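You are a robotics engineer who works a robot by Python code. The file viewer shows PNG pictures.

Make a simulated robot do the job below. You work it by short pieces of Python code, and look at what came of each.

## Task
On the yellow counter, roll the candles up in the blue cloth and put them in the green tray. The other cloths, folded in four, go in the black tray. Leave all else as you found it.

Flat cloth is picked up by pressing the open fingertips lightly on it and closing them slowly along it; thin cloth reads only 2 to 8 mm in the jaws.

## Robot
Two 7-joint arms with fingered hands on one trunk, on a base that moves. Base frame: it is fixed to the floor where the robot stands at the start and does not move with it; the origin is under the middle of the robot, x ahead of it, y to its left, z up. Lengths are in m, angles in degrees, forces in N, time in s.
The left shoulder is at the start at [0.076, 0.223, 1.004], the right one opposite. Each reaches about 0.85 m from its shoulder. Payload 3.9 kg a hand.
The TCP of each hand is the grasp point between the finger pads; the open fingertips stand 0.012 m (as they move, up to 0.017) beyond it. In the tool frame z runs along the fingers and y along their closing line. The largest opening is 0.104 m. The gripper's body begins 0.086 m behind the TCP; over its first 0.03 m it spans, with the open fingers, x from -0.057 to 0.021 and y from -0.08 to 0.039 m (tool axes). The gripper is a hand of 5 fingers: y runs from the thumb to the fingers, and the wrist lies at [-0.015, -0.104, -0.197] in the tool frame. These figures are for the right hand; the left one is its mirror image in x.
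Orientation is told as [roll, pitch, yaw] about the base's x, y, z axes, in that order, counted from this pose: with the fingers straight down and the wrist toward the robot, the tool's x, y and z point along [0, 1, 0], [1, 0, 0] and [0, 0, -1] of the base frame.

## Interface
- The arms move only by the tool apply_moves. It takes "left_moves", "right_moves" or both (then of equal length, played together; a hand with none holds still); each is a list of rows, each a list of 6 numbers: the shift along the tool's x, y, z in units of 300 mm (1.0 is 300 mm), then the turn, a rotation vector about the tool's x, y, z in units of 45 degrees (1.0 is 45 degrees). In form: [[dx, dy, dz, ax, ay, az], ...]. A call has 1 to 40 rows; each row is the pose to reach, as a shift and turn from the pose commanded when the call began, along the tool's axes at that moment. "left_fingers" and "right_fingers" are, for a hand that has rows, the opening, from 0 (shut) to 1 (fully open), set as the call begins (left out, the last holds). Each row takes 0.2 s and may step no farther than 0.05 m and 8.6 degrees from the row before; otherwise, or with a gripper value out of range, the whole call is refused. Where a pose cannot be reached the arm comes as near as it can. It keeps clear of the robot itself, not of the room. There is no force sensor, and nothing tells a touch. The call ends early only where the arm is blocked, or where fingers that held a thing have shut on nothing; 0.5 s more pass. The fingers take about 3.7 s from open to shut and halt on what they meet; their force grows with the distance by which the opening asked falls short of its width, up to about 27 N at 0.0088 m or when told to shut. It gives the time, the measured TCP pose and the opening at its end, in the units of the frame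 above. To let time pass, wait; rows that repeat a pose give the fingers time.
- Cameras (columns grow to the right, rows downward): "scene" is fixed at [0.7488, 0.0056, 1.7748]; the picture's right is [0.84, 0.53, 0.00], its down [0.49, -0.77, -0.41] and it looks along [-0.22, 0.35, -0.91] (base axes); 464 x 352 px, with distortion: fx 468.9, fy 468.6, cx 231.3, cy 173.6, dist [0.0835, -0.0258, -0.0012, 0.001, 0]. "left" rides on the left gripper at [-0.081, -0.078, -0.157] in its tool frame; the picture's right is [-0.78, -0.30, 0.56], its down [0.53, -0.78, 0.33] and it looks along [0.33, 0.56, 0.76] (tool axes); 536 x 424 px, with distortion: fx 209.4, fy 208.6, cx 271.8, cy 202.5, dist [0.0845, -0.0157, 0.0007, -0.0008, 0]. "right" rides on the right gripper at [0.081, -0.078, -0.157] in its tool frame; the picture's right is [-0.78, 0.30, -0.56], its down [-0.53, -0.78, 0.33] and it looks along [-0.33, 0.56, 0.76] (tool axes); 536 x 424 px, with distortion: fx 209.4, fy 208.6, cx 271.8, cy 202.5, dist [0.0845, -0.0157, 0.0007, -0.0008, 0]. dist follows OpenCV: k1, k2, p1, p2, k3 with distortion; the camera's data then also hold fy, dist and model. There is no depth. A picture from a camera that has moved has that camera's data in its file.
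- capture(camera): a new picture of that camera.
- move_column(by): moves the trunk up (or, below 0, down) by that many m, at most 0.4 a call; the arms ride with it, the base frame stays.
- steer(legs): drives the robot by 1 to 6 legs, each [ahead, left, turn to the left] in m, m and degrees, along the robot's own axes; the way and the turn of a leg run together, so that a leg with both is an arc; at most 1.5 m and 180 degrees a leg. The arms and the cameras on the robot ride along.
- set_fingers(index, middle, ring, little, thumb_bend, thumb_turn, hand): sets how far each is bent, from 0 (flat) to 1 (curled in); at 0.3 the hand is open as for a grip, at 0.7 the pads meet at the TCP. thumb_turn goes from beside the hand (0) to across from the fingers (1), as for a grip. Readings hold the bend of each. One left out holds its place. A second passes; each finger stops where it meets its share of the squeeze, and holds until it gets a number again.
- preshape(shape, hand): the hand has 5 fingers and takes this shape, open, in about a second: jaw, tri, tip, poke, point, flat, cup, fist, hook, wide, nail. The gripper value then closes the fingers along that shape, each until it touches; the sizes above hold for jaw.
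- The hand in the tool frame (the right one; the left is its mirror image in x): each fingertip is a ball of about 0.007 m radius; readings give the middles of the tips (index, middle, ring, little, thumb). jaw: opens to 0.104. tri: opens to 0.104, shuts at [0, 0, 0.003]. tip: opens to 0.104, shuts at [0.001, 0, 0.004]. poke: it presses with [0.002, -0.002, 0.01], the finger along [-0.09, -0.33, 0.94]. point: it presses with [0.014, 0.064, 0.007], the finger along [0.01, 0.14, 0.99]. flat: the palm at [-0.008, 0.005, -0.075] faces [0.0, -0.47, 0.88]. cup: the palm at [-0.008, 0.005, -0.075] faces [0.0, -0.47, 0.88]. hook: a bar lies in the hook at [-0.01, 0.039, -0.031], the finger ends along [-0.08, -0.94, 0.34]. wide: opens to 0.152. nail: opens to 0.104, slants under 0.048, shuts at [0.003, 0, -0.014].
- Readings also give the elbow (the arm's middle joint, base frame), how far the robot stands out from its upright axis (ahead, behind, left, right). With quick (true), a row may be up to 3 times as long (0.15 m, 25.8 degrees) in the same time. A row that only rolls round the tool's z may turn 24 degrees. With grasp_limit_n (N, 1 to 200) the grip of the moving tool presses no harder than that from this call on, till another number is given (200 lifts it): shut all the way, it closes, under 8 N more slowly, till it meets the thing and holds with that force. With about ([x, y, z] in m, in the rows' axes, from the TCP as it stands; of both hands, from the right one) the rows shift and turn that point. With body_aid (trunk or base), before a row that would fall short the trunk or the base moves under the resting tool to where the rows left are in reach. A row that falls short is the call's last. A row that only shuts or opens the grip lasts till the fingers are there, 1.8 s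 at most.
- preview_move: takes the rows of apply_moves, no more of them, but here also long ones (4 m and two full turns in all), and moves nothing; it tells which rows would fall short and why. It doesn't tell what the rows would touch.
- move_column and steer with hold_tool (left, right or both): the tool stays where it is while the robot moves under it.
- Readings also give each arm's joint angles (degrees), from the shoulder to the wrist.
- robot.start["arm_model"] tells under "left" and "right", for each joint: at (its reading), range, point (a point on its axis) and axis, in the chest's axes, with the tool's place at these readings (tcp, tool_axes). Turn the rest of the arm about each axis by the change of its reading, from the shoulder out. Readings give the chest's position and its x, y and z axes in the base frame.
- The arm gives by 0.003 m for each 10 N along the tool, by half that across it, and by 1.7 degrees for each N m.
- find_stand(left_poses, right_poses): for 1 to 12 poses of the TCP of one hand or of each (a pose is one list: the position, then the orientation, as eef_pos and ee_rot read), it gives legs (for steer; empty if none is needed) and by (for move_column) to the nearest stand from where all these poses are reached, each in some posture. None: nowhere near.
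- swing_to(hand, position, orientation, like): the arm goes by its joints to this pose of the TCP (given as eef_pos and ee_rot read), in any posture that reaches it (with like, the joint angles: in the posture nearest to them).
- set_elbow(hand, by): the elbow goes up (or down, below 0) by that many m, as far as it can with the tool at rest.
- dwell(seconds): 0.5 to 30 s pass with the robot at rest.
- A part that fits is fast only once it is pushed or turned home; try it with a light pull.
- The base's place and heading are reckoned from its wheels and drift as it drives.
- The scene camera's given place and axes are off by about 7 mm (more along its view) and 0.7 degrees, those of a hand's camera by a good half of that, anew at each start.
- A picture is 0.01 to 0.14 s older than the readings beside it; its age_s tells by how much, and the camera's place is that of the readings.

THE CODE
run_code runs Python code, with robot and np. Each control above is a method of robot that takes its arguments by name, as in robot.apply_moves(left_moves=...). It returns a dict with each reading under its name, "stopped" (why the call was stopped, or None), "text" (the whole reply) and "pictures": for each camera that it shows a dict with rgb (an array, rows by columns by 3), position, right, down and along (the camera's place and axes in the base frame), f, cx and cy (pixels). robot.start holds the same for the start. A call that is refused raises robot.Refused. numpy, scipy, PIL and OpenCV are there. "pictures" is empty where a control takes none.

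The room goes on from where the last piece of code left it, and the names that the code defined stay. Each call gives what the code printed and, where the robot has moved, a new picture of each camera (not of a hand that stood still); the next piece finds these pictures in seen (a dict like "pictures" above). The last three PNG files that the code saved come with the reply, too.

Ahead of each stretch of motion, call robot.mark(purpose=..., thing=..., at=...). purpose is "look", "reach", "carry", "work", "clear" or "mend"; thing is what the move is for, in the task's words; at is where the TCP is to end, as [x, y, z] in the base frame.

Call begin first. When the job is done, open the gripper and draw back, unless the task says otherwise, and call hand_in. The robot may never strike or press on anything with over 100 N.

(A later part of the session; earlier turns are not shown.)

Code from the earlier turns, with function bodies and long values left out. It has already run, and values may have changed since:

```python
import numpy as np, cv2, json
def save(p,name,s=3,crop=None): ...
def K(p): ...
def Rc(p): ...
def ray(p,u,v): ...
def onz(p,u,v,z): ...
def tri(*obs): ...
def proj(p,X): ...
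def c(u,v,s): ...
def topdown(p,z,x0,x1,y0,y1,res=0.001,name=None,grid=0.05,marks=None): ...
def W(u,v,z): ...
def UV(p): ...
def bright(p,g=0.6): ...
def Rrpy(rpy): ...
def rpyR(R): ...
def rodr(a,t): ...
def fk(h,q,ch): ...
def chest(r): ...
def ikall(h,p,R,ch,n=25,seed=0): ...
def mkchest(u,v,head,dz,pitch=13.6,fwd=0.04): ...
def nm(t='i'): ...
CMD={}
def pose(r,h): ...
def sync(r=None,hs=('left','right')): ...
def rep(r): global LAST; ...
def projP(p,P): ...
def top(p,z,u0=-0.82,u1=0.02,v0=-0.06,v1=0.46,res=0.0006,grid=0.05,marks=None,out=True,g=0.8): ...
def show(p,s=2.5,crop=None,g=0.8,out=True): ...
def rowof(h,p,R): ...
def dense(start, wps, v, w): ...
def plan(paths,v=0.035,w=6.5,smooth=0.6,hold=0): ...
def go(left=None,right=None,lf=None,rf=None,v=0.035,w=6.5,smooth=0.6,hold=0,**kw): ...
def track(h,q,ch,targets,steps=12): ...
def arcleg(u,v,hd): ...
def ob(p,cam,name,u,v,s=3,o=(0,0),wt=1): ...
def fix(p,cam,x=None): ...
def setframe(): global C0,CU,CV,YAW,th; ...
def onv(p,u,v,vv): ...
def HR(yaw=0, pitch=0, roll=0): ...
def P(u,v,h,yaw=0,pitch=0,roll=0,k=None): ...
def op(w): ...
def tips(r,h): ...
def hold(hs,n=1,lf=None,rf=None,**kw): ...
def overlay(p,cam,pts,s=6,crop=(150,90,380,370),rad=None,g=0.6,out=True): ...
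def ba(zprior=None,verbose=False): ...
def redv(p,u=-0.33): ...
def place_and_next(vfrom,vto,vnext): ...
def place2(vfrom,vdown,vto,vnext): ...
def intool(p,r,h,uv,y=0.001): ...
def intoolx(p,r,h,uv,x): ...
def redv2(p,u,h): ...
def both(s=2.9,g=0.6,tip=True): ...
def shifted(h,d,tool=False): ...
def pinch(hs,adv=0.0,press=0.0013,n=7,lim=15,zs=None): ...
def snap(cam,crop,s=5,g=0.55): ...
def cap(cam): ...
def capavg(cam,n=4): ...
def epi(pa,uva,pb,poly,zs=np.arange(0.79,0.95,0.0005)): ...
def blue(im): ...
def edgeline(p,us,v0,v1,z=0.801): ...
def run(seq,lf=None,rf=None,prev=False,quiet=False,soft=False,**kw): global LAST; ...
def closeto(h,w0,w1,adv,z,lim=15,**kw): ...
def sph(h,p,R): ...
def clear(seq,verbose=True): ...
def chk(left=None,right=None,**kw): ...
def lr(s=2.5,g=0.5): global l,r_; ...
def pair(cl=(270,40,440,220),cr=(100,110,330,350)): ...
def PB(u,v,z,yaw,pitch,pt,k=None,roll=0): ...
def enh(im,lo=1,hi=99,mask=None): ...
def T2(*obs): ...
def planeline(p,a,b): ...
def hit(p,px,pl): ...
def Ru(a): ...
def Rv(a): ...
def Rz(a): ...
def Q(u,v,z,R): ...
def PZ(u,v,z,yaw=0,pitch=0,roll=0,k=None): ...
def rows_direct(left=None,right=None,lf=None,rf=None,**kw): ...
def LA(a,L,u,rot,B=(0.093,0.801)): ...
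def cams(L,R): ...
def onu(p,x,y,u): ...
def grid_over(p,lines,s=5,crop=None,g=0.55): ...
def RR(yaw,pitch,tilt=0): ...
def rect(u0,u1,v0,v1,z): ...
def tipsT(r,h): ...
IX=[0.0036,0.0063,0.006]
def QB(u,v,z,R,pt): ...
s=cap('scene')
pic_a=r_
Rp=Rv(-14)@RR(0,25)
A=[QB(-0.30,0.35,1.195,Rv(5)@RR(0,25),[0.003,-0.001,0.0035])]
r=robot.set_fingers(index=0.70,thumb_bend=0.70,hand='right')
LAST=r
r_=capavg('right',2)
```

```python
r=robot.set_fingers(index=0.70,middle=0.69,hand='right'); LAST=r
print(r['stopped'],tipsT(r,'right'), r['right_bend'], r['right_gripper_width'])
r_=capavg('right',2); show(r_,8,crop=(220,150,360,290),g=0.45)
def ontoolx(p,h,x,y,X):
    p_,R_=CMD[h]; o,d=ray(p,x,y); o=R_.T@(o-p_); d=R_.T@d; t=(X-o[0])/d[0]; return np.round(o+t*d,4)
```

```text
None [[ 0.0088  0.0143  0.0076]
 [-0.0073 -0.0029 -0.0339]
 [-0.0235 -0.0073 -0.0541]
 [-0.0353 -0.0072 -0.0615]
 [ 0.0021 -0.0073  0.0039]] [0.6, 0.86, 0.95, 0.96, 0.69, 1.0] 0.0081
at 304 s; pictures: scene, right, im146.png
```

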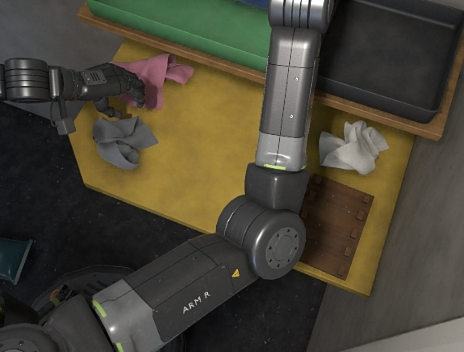

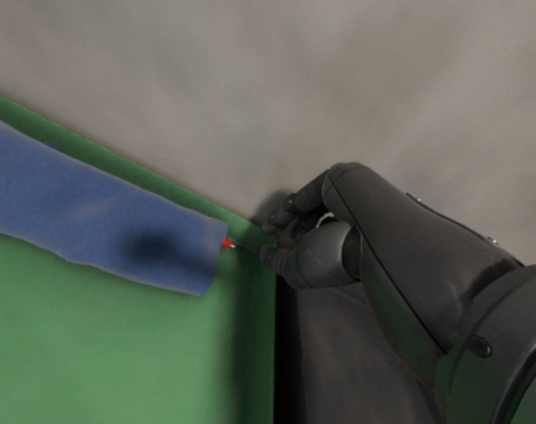

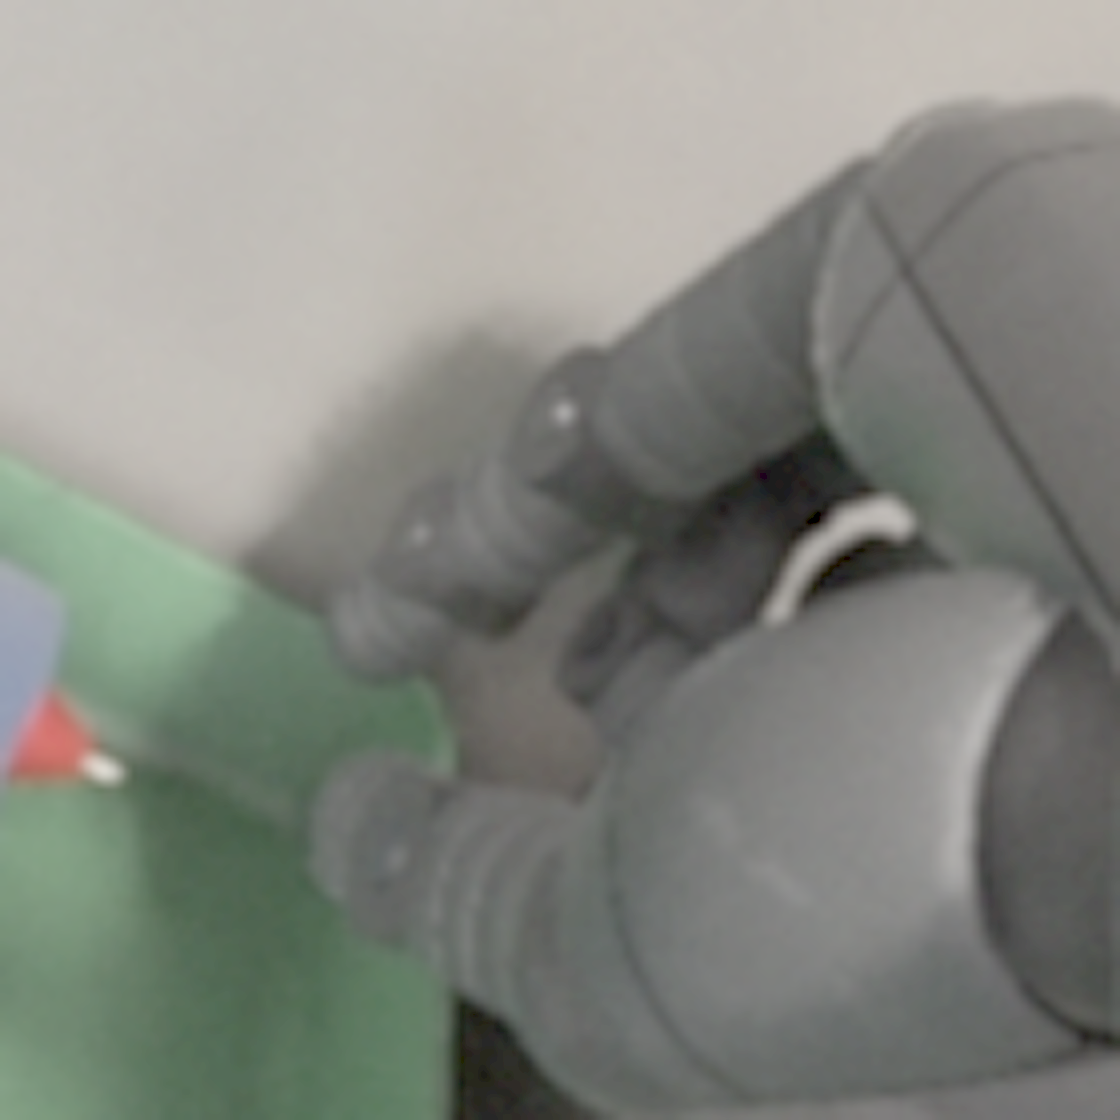

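```python
IT=[0.0088,0.0143,0.0076]
Rp=Rv(-14)@RR(0,31)
A=[QB(-0.309,0.379,1.175,Rp,IT),QB(-0.309,0.3825,1.1515,Rp,IT)]
B=[QB(-0.339,0.3825,1.1515,Rp,IT)]
chk(right=A+B)
r=go(right=A,v=0.012,soft=True,quiet=True)
print([np.round(UV(t),4) for t in tips(r,'right')])
r_=cap('right'); show(r_,8,crop=(200,170,340,310),g=0.45)
```

```text
clear {('right', 'shelf'): (0.02, 5, 9), ('right', 'back'): (0.018, 5, 7), ('right', 'trayfront'): (0.032, 5, 5)}
7 rows every row is in reach
right 
[array([-0.3087,  0.3749,  1.1516]), array([-0.2958,  0.3542,  1.1696]), array([-0.2884,  0.3321,  1.2009]), array([-0.2785,  0.3285,  1.2101]), array([-0.301 ,  0.362 ,  1.1465])]
at 305 s; pictures: scene, right, im147.png
```

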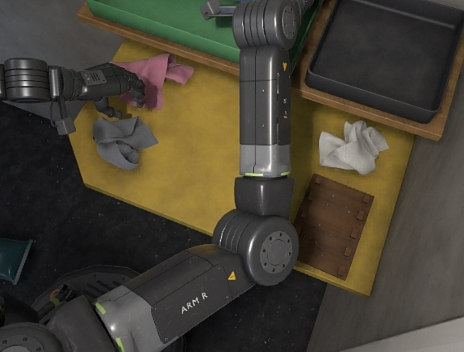

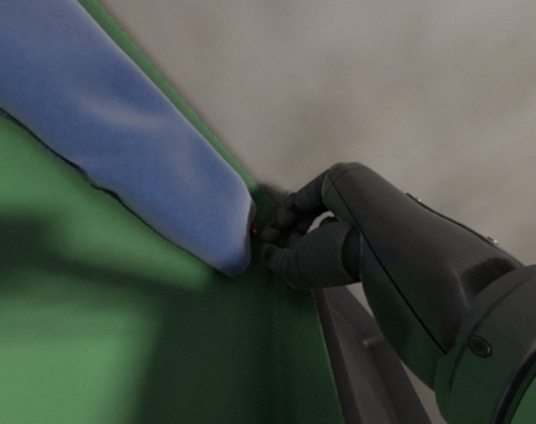

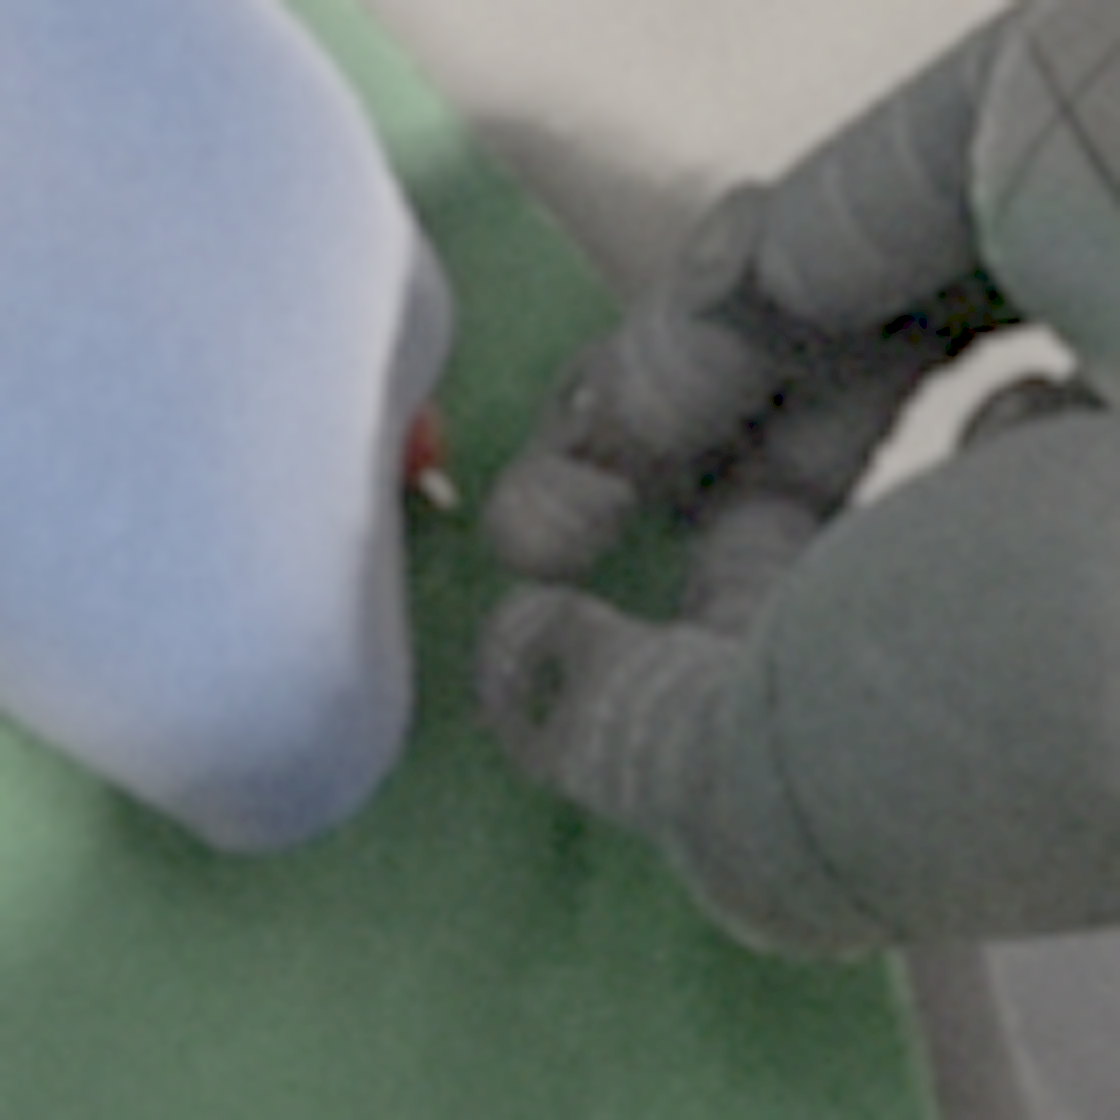

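```python
B=[QB(-0.310,0.3895,1.1505,Rp,IT),QB(-0.314,0.3895,1.1505,Rp,IT),QB(-0.340,0.3890,1.1505,Rp,IT)]
r=go(right=B,v=0.005,smooth=0.3,soft=True)
print([np.round(UV(t),4) for t in tips(r,'right')])
A=[QB(-0.322,0.386,1.152,Rp,IT),QB(-0.314,0.372,1.185,Rv(-8)@RR(0,31),IT),QB(-0.29,0.32,1.215,Rv(6)@RR(0,32),IT)]
robot.mark(purpose='clear',thing='candles rolled in the blue cloth',at=[float(x) for x in A[-1][0]])
r=go(right=A,v=0.02,soft=True)
r_=capavg('right',3); show(r_,3,g=0.6)
top(r_,1.146,u0=-0.66,u1=-0.25,v0=0.22,v1=0.42,res=0.00025,grid=0.02,g=0.6)
```

```text
t 307.6 stopped None
  left uvz [-0.6002  0.1605  0.9098] rot [0.0, -12.0, 61.5] w 0.0353 elb [-0.98 -0.07  1.05] q [46, 33, -64, 107, 29, -56, 35]
  right uvz [-0.3333  0.3735  1.1516] rot [-16.3, -29.9, 109.8] w 0.0012 elb [-0.25 -0.07  1.12] q [64, 23, -36, 77, 18, -60, 15]
[array([-0.339 ,  0.3821,  1.15  ]), array([-0.3251,  0.3727,  1.1582]), array([-0.3194,  0.3385,  1.1994]), array([-0.3095,  0.3349,  1.2086]), array([-0.3321,  0.3684,  1.145 ])]
t 309.8 stopped None
  left uvz [-0.5999  0.1604  0.9098] rot [0.0, -12.0, 61.5] w 0.0353 elb [-0.98 -0.07  1.05] q [46, 33, -64, 107, 29, -56, 35]
  right uvz [-0.2831  0.304   1.2129] rot [6.9, -31.8, 97.8] w 0.0003 elb [-0.19 -0.11  1.12] q [61, 34, -23, 90, 36, -67, 21]
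at 310 s; pictures: scene, right, im148.png, top149.png
```

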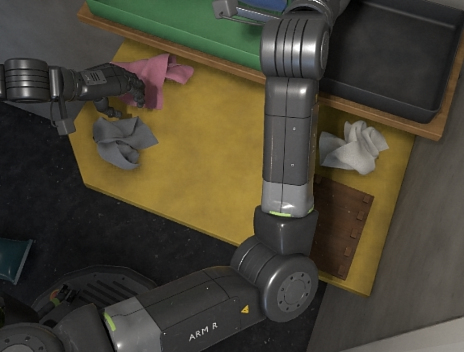

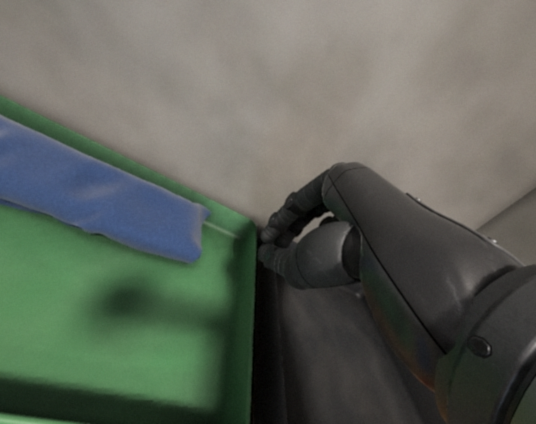

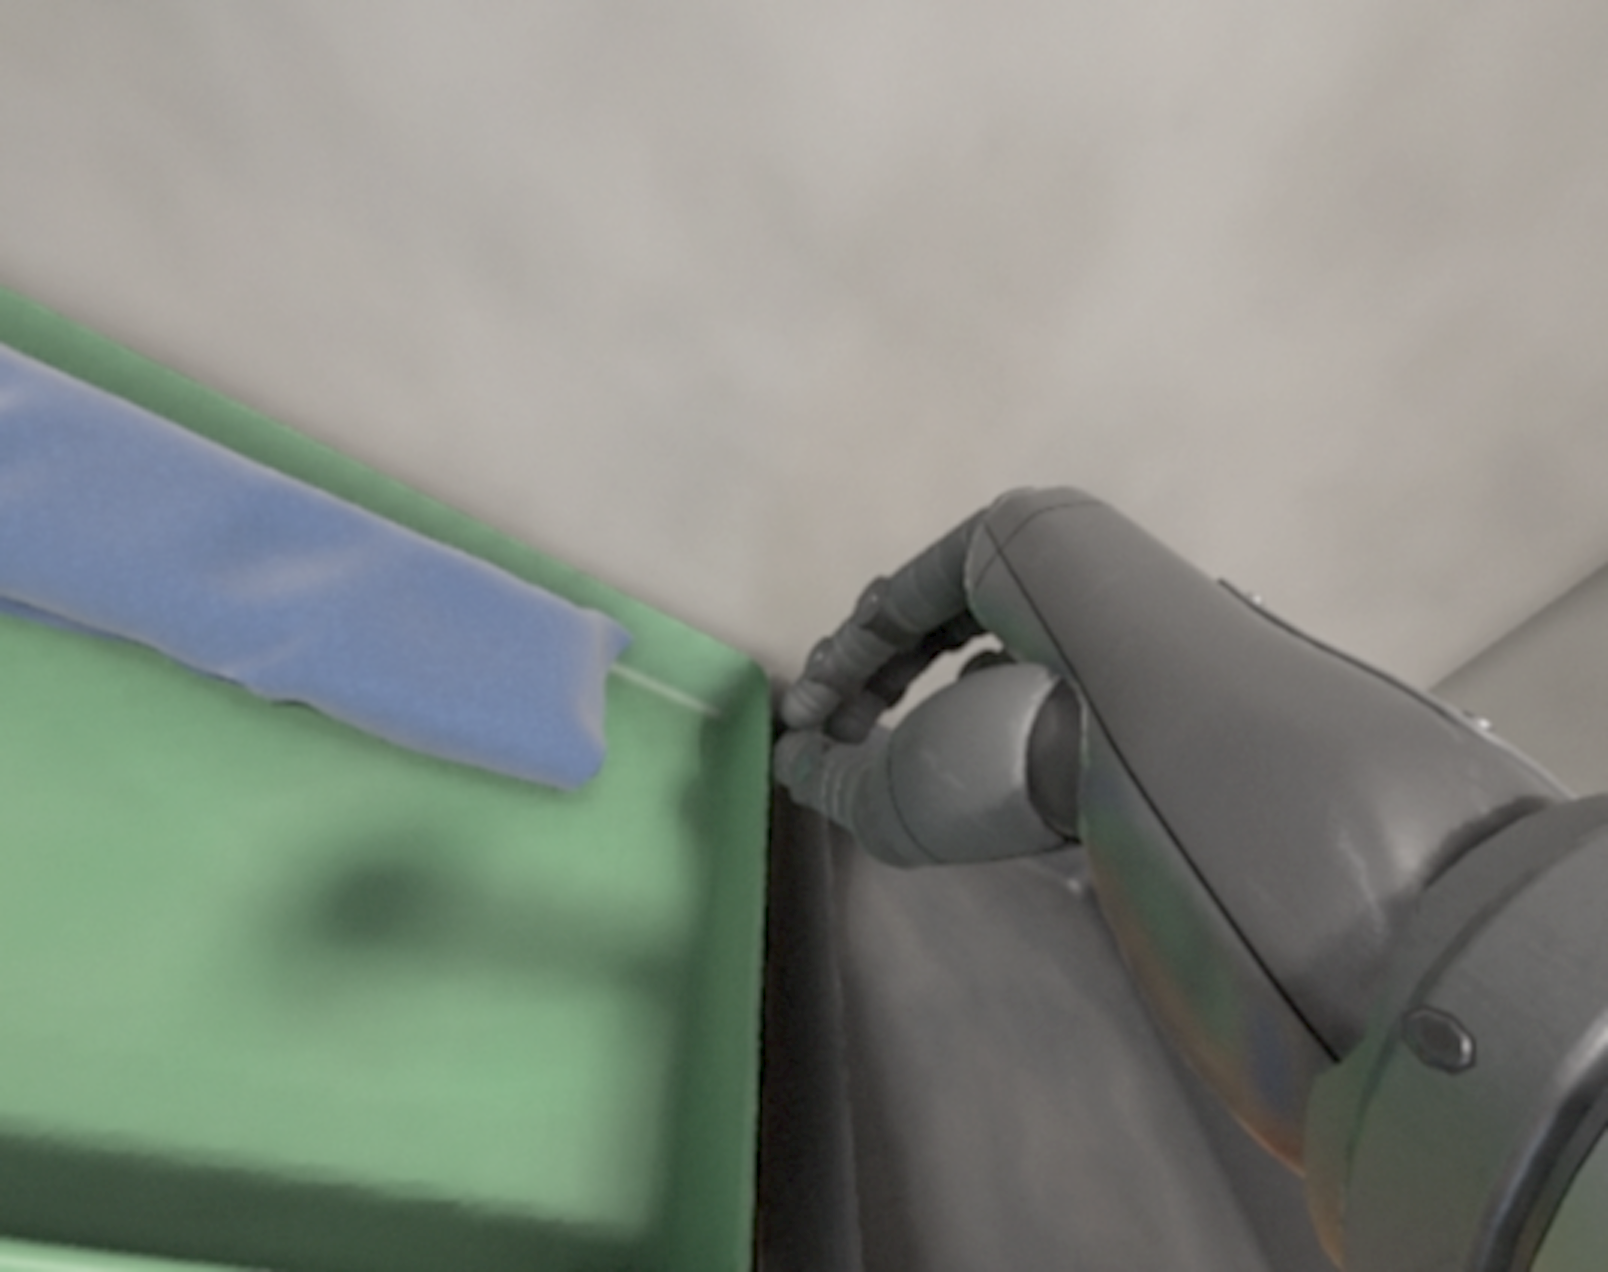

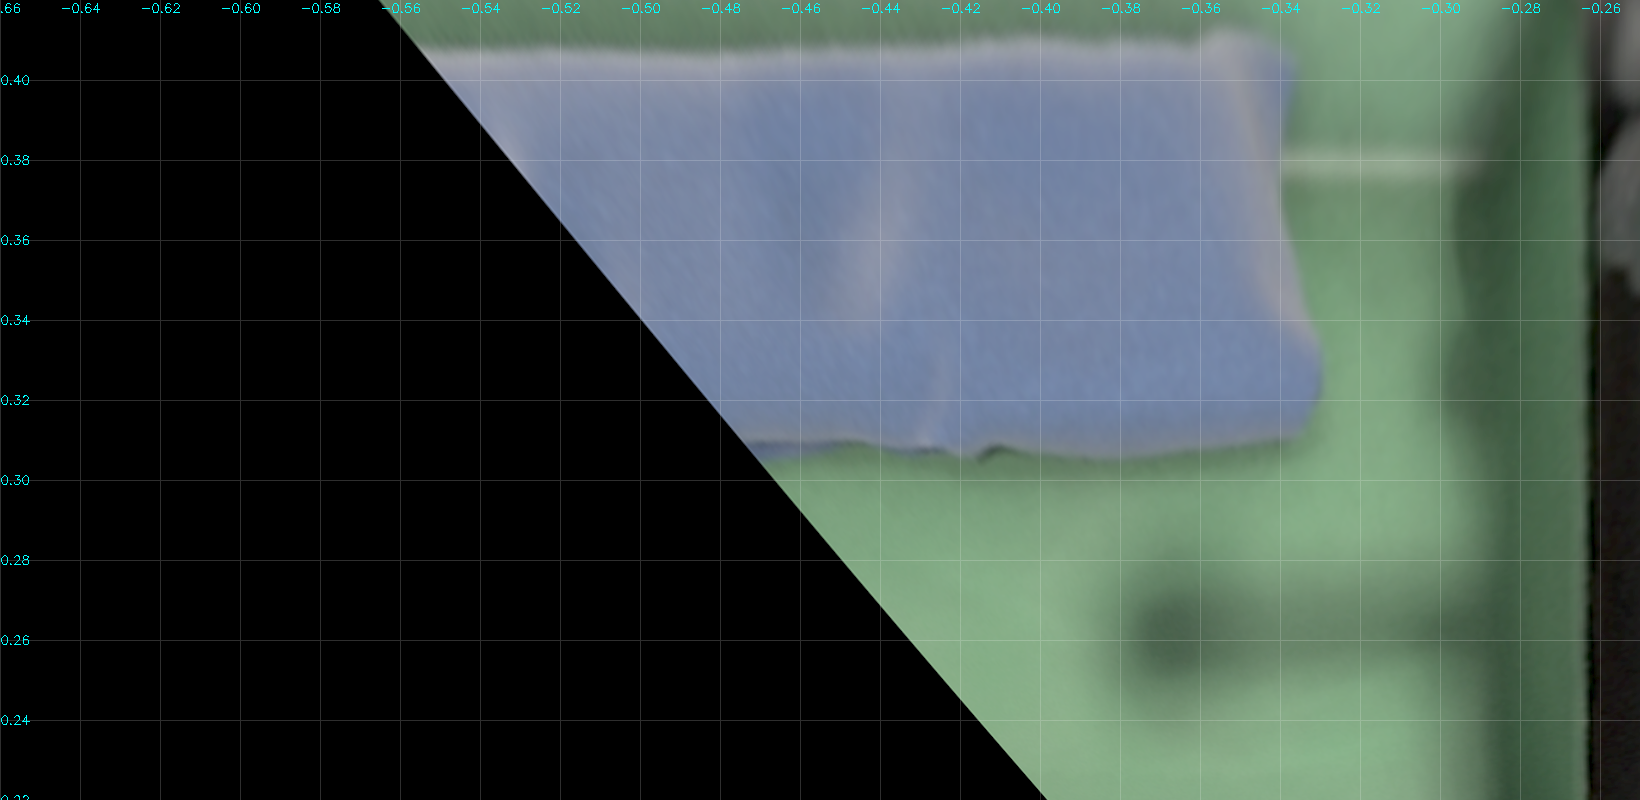

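```python
l=capavg('left',6); s=capavg('scene',8)
show(l,9,crop=(280,220,450,395),g=0.7)
show(s,16,crop=(85,105,170,180),g=0.7)
print(LAST['stands out'],np.round(UV(LAST['chest position']),3),LAST['robot x, y, heading'],LAST['trunk travel left (down, up)'])
```

```text
[0.69, 0.33, 0.46, 0.48] [-0.617 -0.353  1.243] [0.3314, -0.1433, 96.2] [-0.356, 0.035]
at 310 s; pictures: im150.png, im151.png
```

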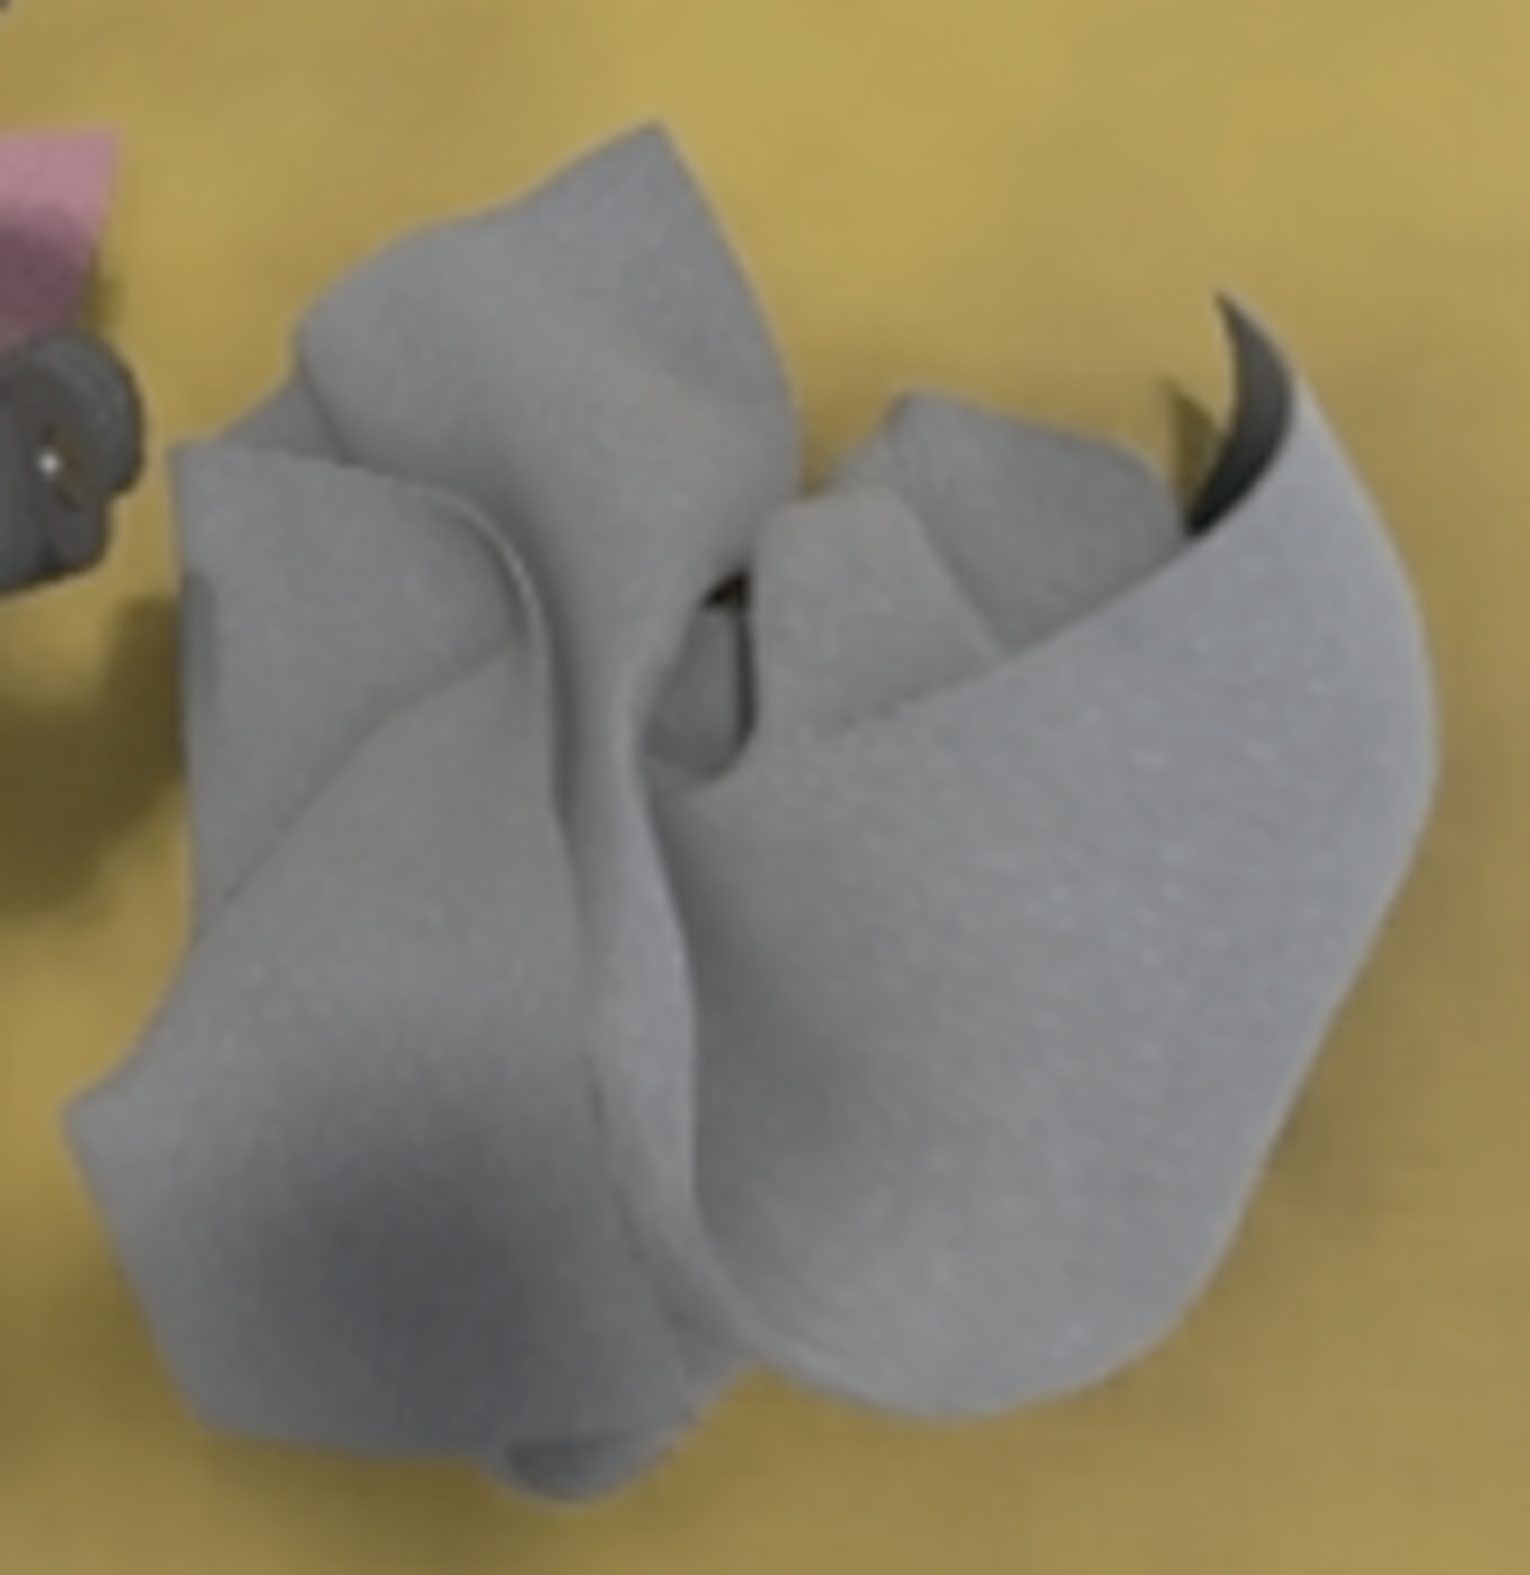

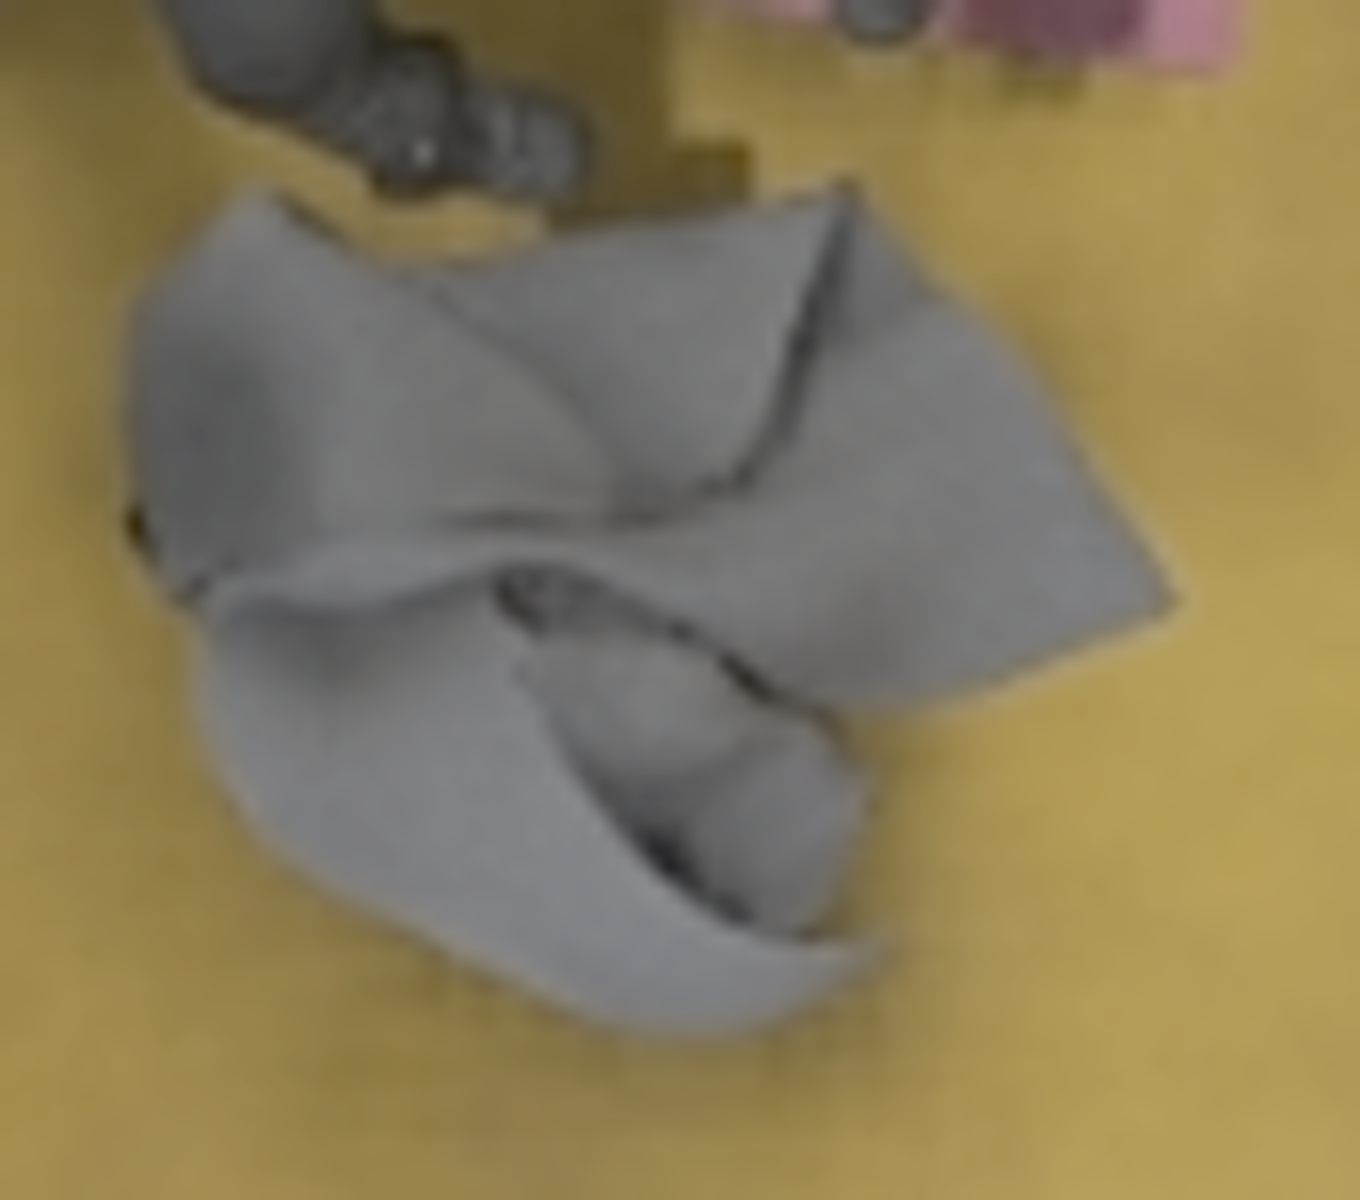

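```python
def cp(x,y,s_,x0,y0): return (x0+x/s_-0.5,y0+y/s_-0.5)
Lc=lambda x,y:(l,)+cp(x,y,9,280,220); Sc=lambda x,y:(s,)+cp(x,y,16,85,105)
print('A',T2(Lc(1219,287),Sc(897,945)))
print('B',T2(Lc(660,120),Sc(1182,600)))
print('C',T2(Lc(172,448),Sc(850,185)))
def curve3d(pa,ptsA,pb,polyB):
    # for each pixel in A find the closest approach with polyline in B
    out=[]
    PB_=np.array(polyB); d=np.r_[0,np.cumsum(np.linalg.norm(np.diff(PB_,axis=0),axis=1))]
    tt=np.linspace(0,d[-1],200); Q_=np.c_[np.interp(tt,d,PB_[:,0]),np.interp(tt,d,PB_[:,1])]
    for a in ptsA:
        best=None
        for q in Q_:
            X,e=T2((pa,a[0],a[1]),(pb,q[0],q[1]))
            if best is None or e[0]<best[1]: best=(X,e[0])
        out.append(best); print(np.round(a,1),best)
    return out
_=curve3d(l,[cp(*p,9,280,220) for p in [(1275,350),(1295,420),(1240,500),(1180,555),(1050,635),(900,705)]],s,[cp(*p,16,85,105) for p in [(897,945),(800,945),(720,915),(650,865),(590,790),(540,710),(520,660),(500,600)]])
print()
_=curve3d(l,[cp(*p,9,280,220) for p in [(1235,400),(1215,470),(1185,530)]],s,[cp(*p,16,85,105) for p in [(897,955),(850,990),(780,1025),(700,1038),(600,1025),(500,975)]])
```

```text
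A (array([-0.5479,  0.0802,  0.8281]), [0.0005, 0.0005])
B (array([-0.5424,  0.152 ,  0.8046]), [0.001, 0.001])
C (array([-0.6138,  0.1934,  0.8126]), [0.0008, 0.0008])
[421.2 258.4] (array([-0.5544,  0.073 ,  0.8365]), 0.0)
[423.4 266.2] (array([-0.5633,  0.0669,  0.8506]), 0.0)
[417.3 275.1] (array([-0.5688,  0.0716,  0.8369]), 0.0001)
[410.6 281.2] (array([-0.5721,  0.0791,  0.8157]), 0.0)
[396.2 290.1] (array([-0.579 ,  0.1014,  0.7606]), 0.0)
[379.5 297.8] (array([-0.5998,  0.0854,  0.8515]), 0.0)

[416.7 263.9] (array([-0.5546,  0.08  ,  0.8131]), 0.0001)
[414.5 271.7] (array([-0.5599,  0.0822,  0.8015]), 0.0)
[411.2 278.4] (array([-0.565 ,  0.0858,  0.789 ]), 0.0)
at 310 s; pictures: none, as the robot has not moved
```

```python
GP=[0.003,0.0,0.003]   # pinch point, right hand
GL=[-0.003,0.0,0.003]
Rr=[PZ(-0.30,0.19,1.225,2,34),PZ(-0.33,0.10,1.18,6,32),PZ(-0.40,0.075,1.04,14,26),PZ(-0.51,0.065,0.92,22,20),PB(-0.556,0.070,0.885,25,18,GP)]
Ll=[PZ(-0.70,0.12,0.925,-50,28),PZ(-0.74,0.10,0.92,-55,36)]
chk(left=Ll,right=Rr)
robot.mark(purpose='reach',thing='grey cloth',at=[float(x) for x in W(-0.56,0.07,0.83)])
r=go(left=Ll,right=Rr,v=0.036,soft=True)
r=robot.preshape(shape='jaw',hand='right'); LAST=r
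print(tipsT(r,'right'),r['right_gripper_width'])
lr()
```

```text
clear {}
20 rows every row is in reach
left 
t 314.7 stopped None
  left uvz [-0.7408  0.0999  0.9203] rot [-0.1, -35.9, 46.4] w 0.0353 elb [-1.13 -0.18  1.14] q [35, 69, -70, 115, 35, 4, 24]
  right uvz [-0.5538  0.0712  0.8875] rot [-0.1, -17.9, 126.4] w 0.0003 elb [-0.26 -0.26  0.95] q [14, 24, -44, 121, 6, -61, 26]
[[ 0.0063  0.0591  0.0037]
 [-0.0102  0.0583  0.007 ]
 [-0.0264  0.052   0.003 ]
 [-0.0444  0.0481 -0.0145]
 [ 0.0003 -0.0579  0.0024]] 0.1026
at 316 s; pictures: scene, right, left, i152.png
```

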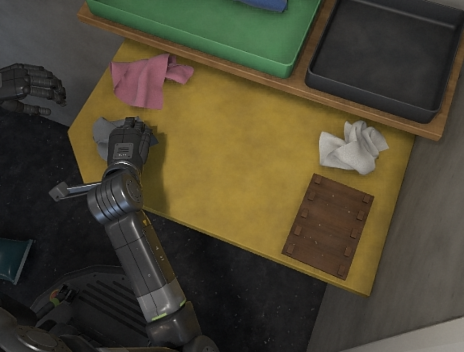

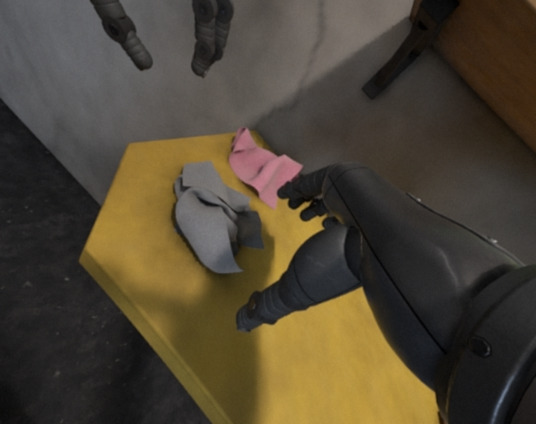

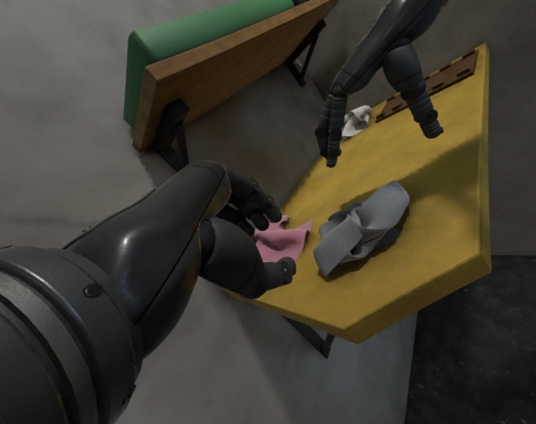

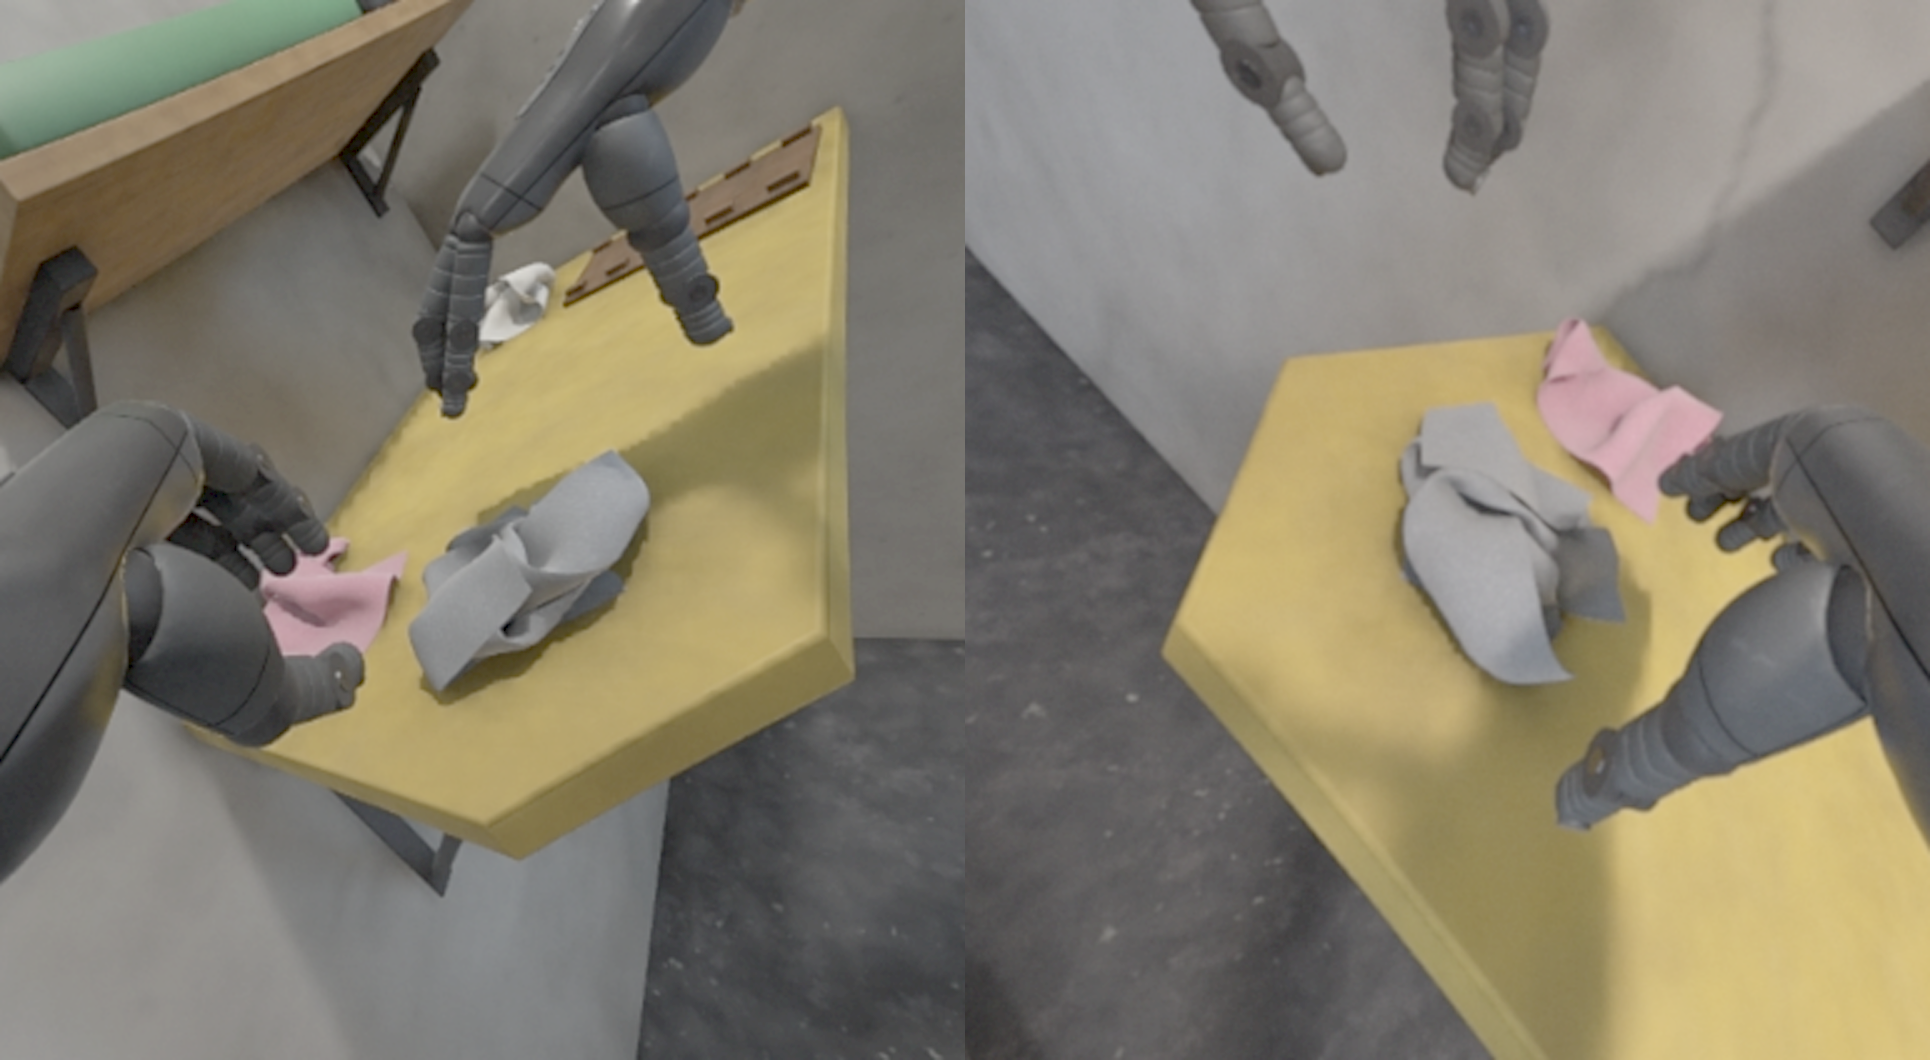

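```python
r_=capavg('right',3)
Gp=(-0.559,0.072,0.830)
x=PB(*Gp,25,18,GP)
L_=[([(-0.5479,0.0802,0.8281)],(255,0,0),'A'),([Gp],(0,255,0),'G')]
for nm_,pt in [('i',(0.006,0.019,0.004)),('m',(-0.011,0.019,0.004)),('t',(0,-0.02,0.003))]:
    L_.append(([tuple(UV(x[0]+x[1]@np.array(pt)))],(0,0,255),nm_)); print(nm_,np.round(UV(x[0]+x[1]@np.array(pt)),4))
_=grid_over(r_,L_,11,(160,170,290,300))
```

```text
i [-0.5695  0.0874  0.8349]
m [-0.5541  0.0946  0.8349]
t [-0.5482  0.056   0.8238]
at 316 s; pictures: i153.png
```

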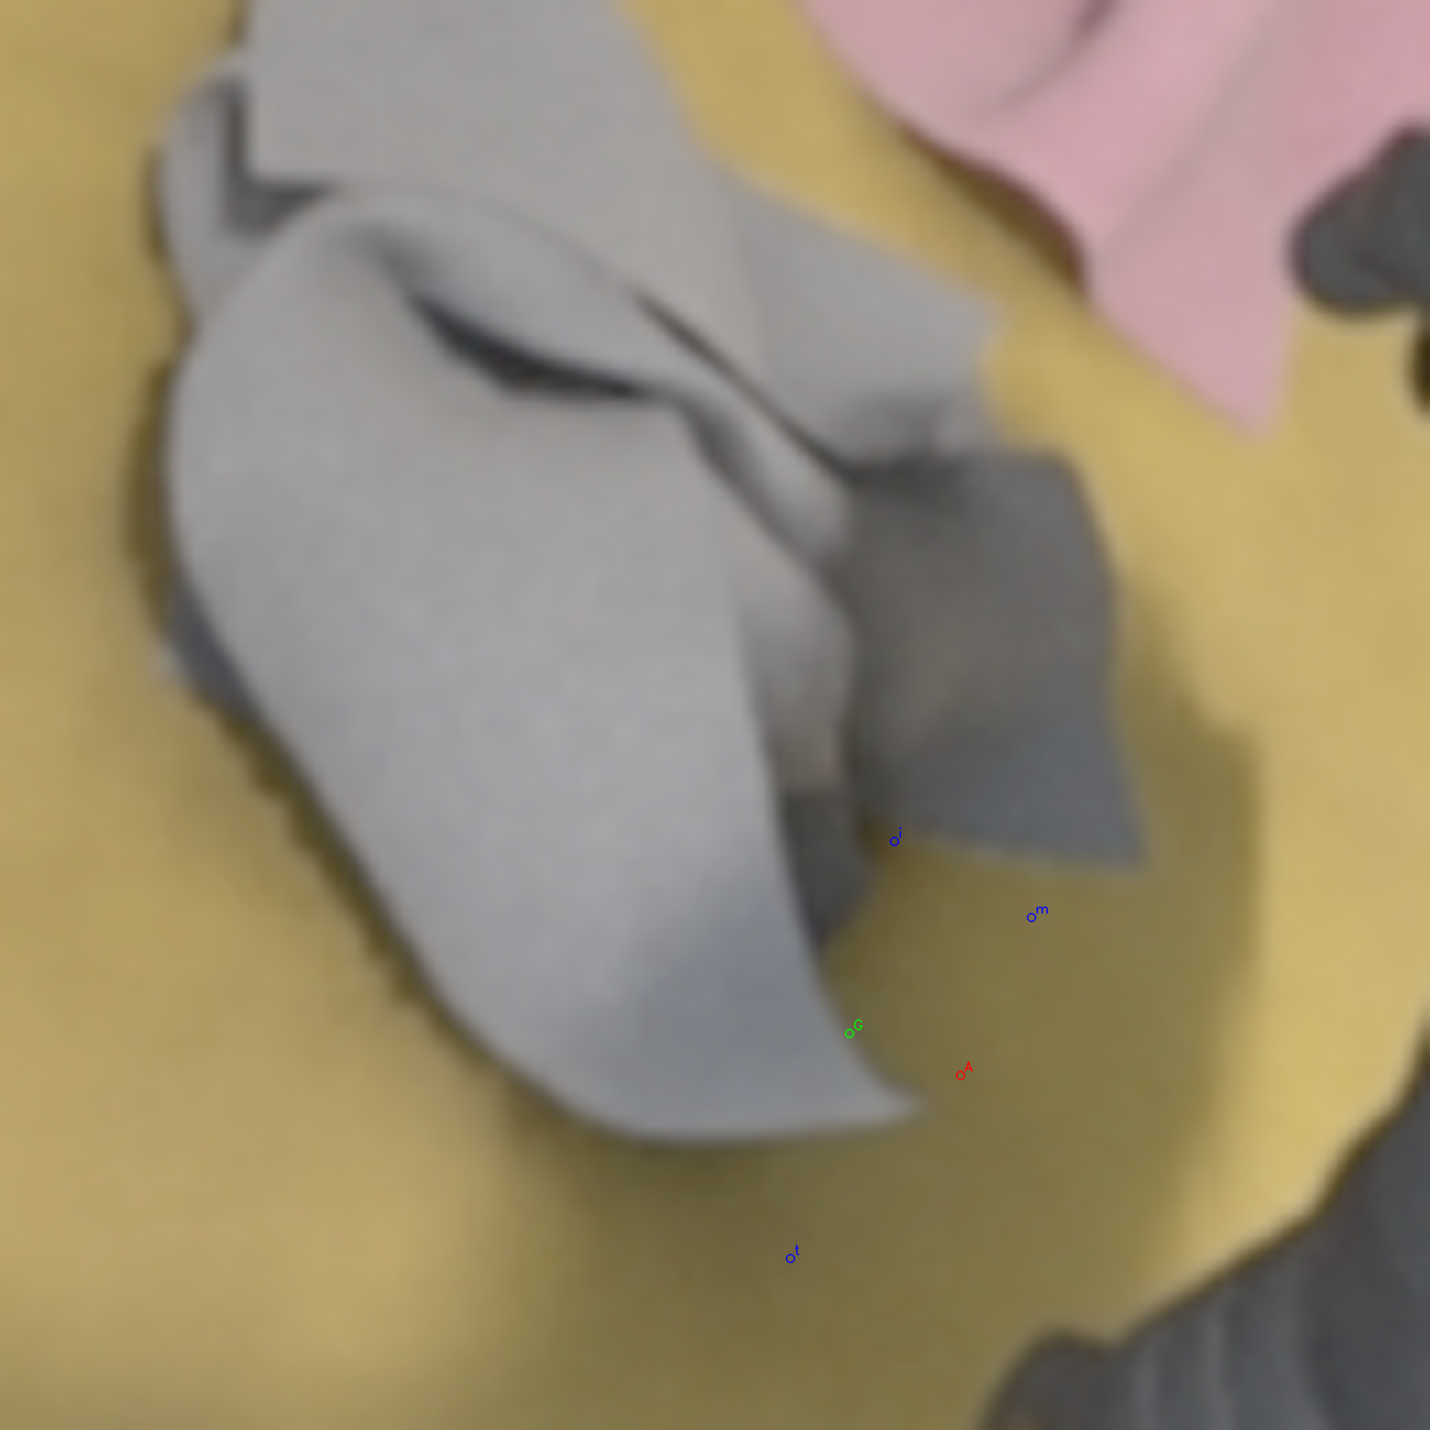

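```python
import inspect
print({k:(UV(v[0]).round(3)) for k,v in CMD.items()})
```

```text
{'left': array([-0.74,  0.1 ,  0.92]), 'right': array([-0.553,  0.07 ,  0.888])}
at 316 s; pictures: none, as the robot has not moved
```

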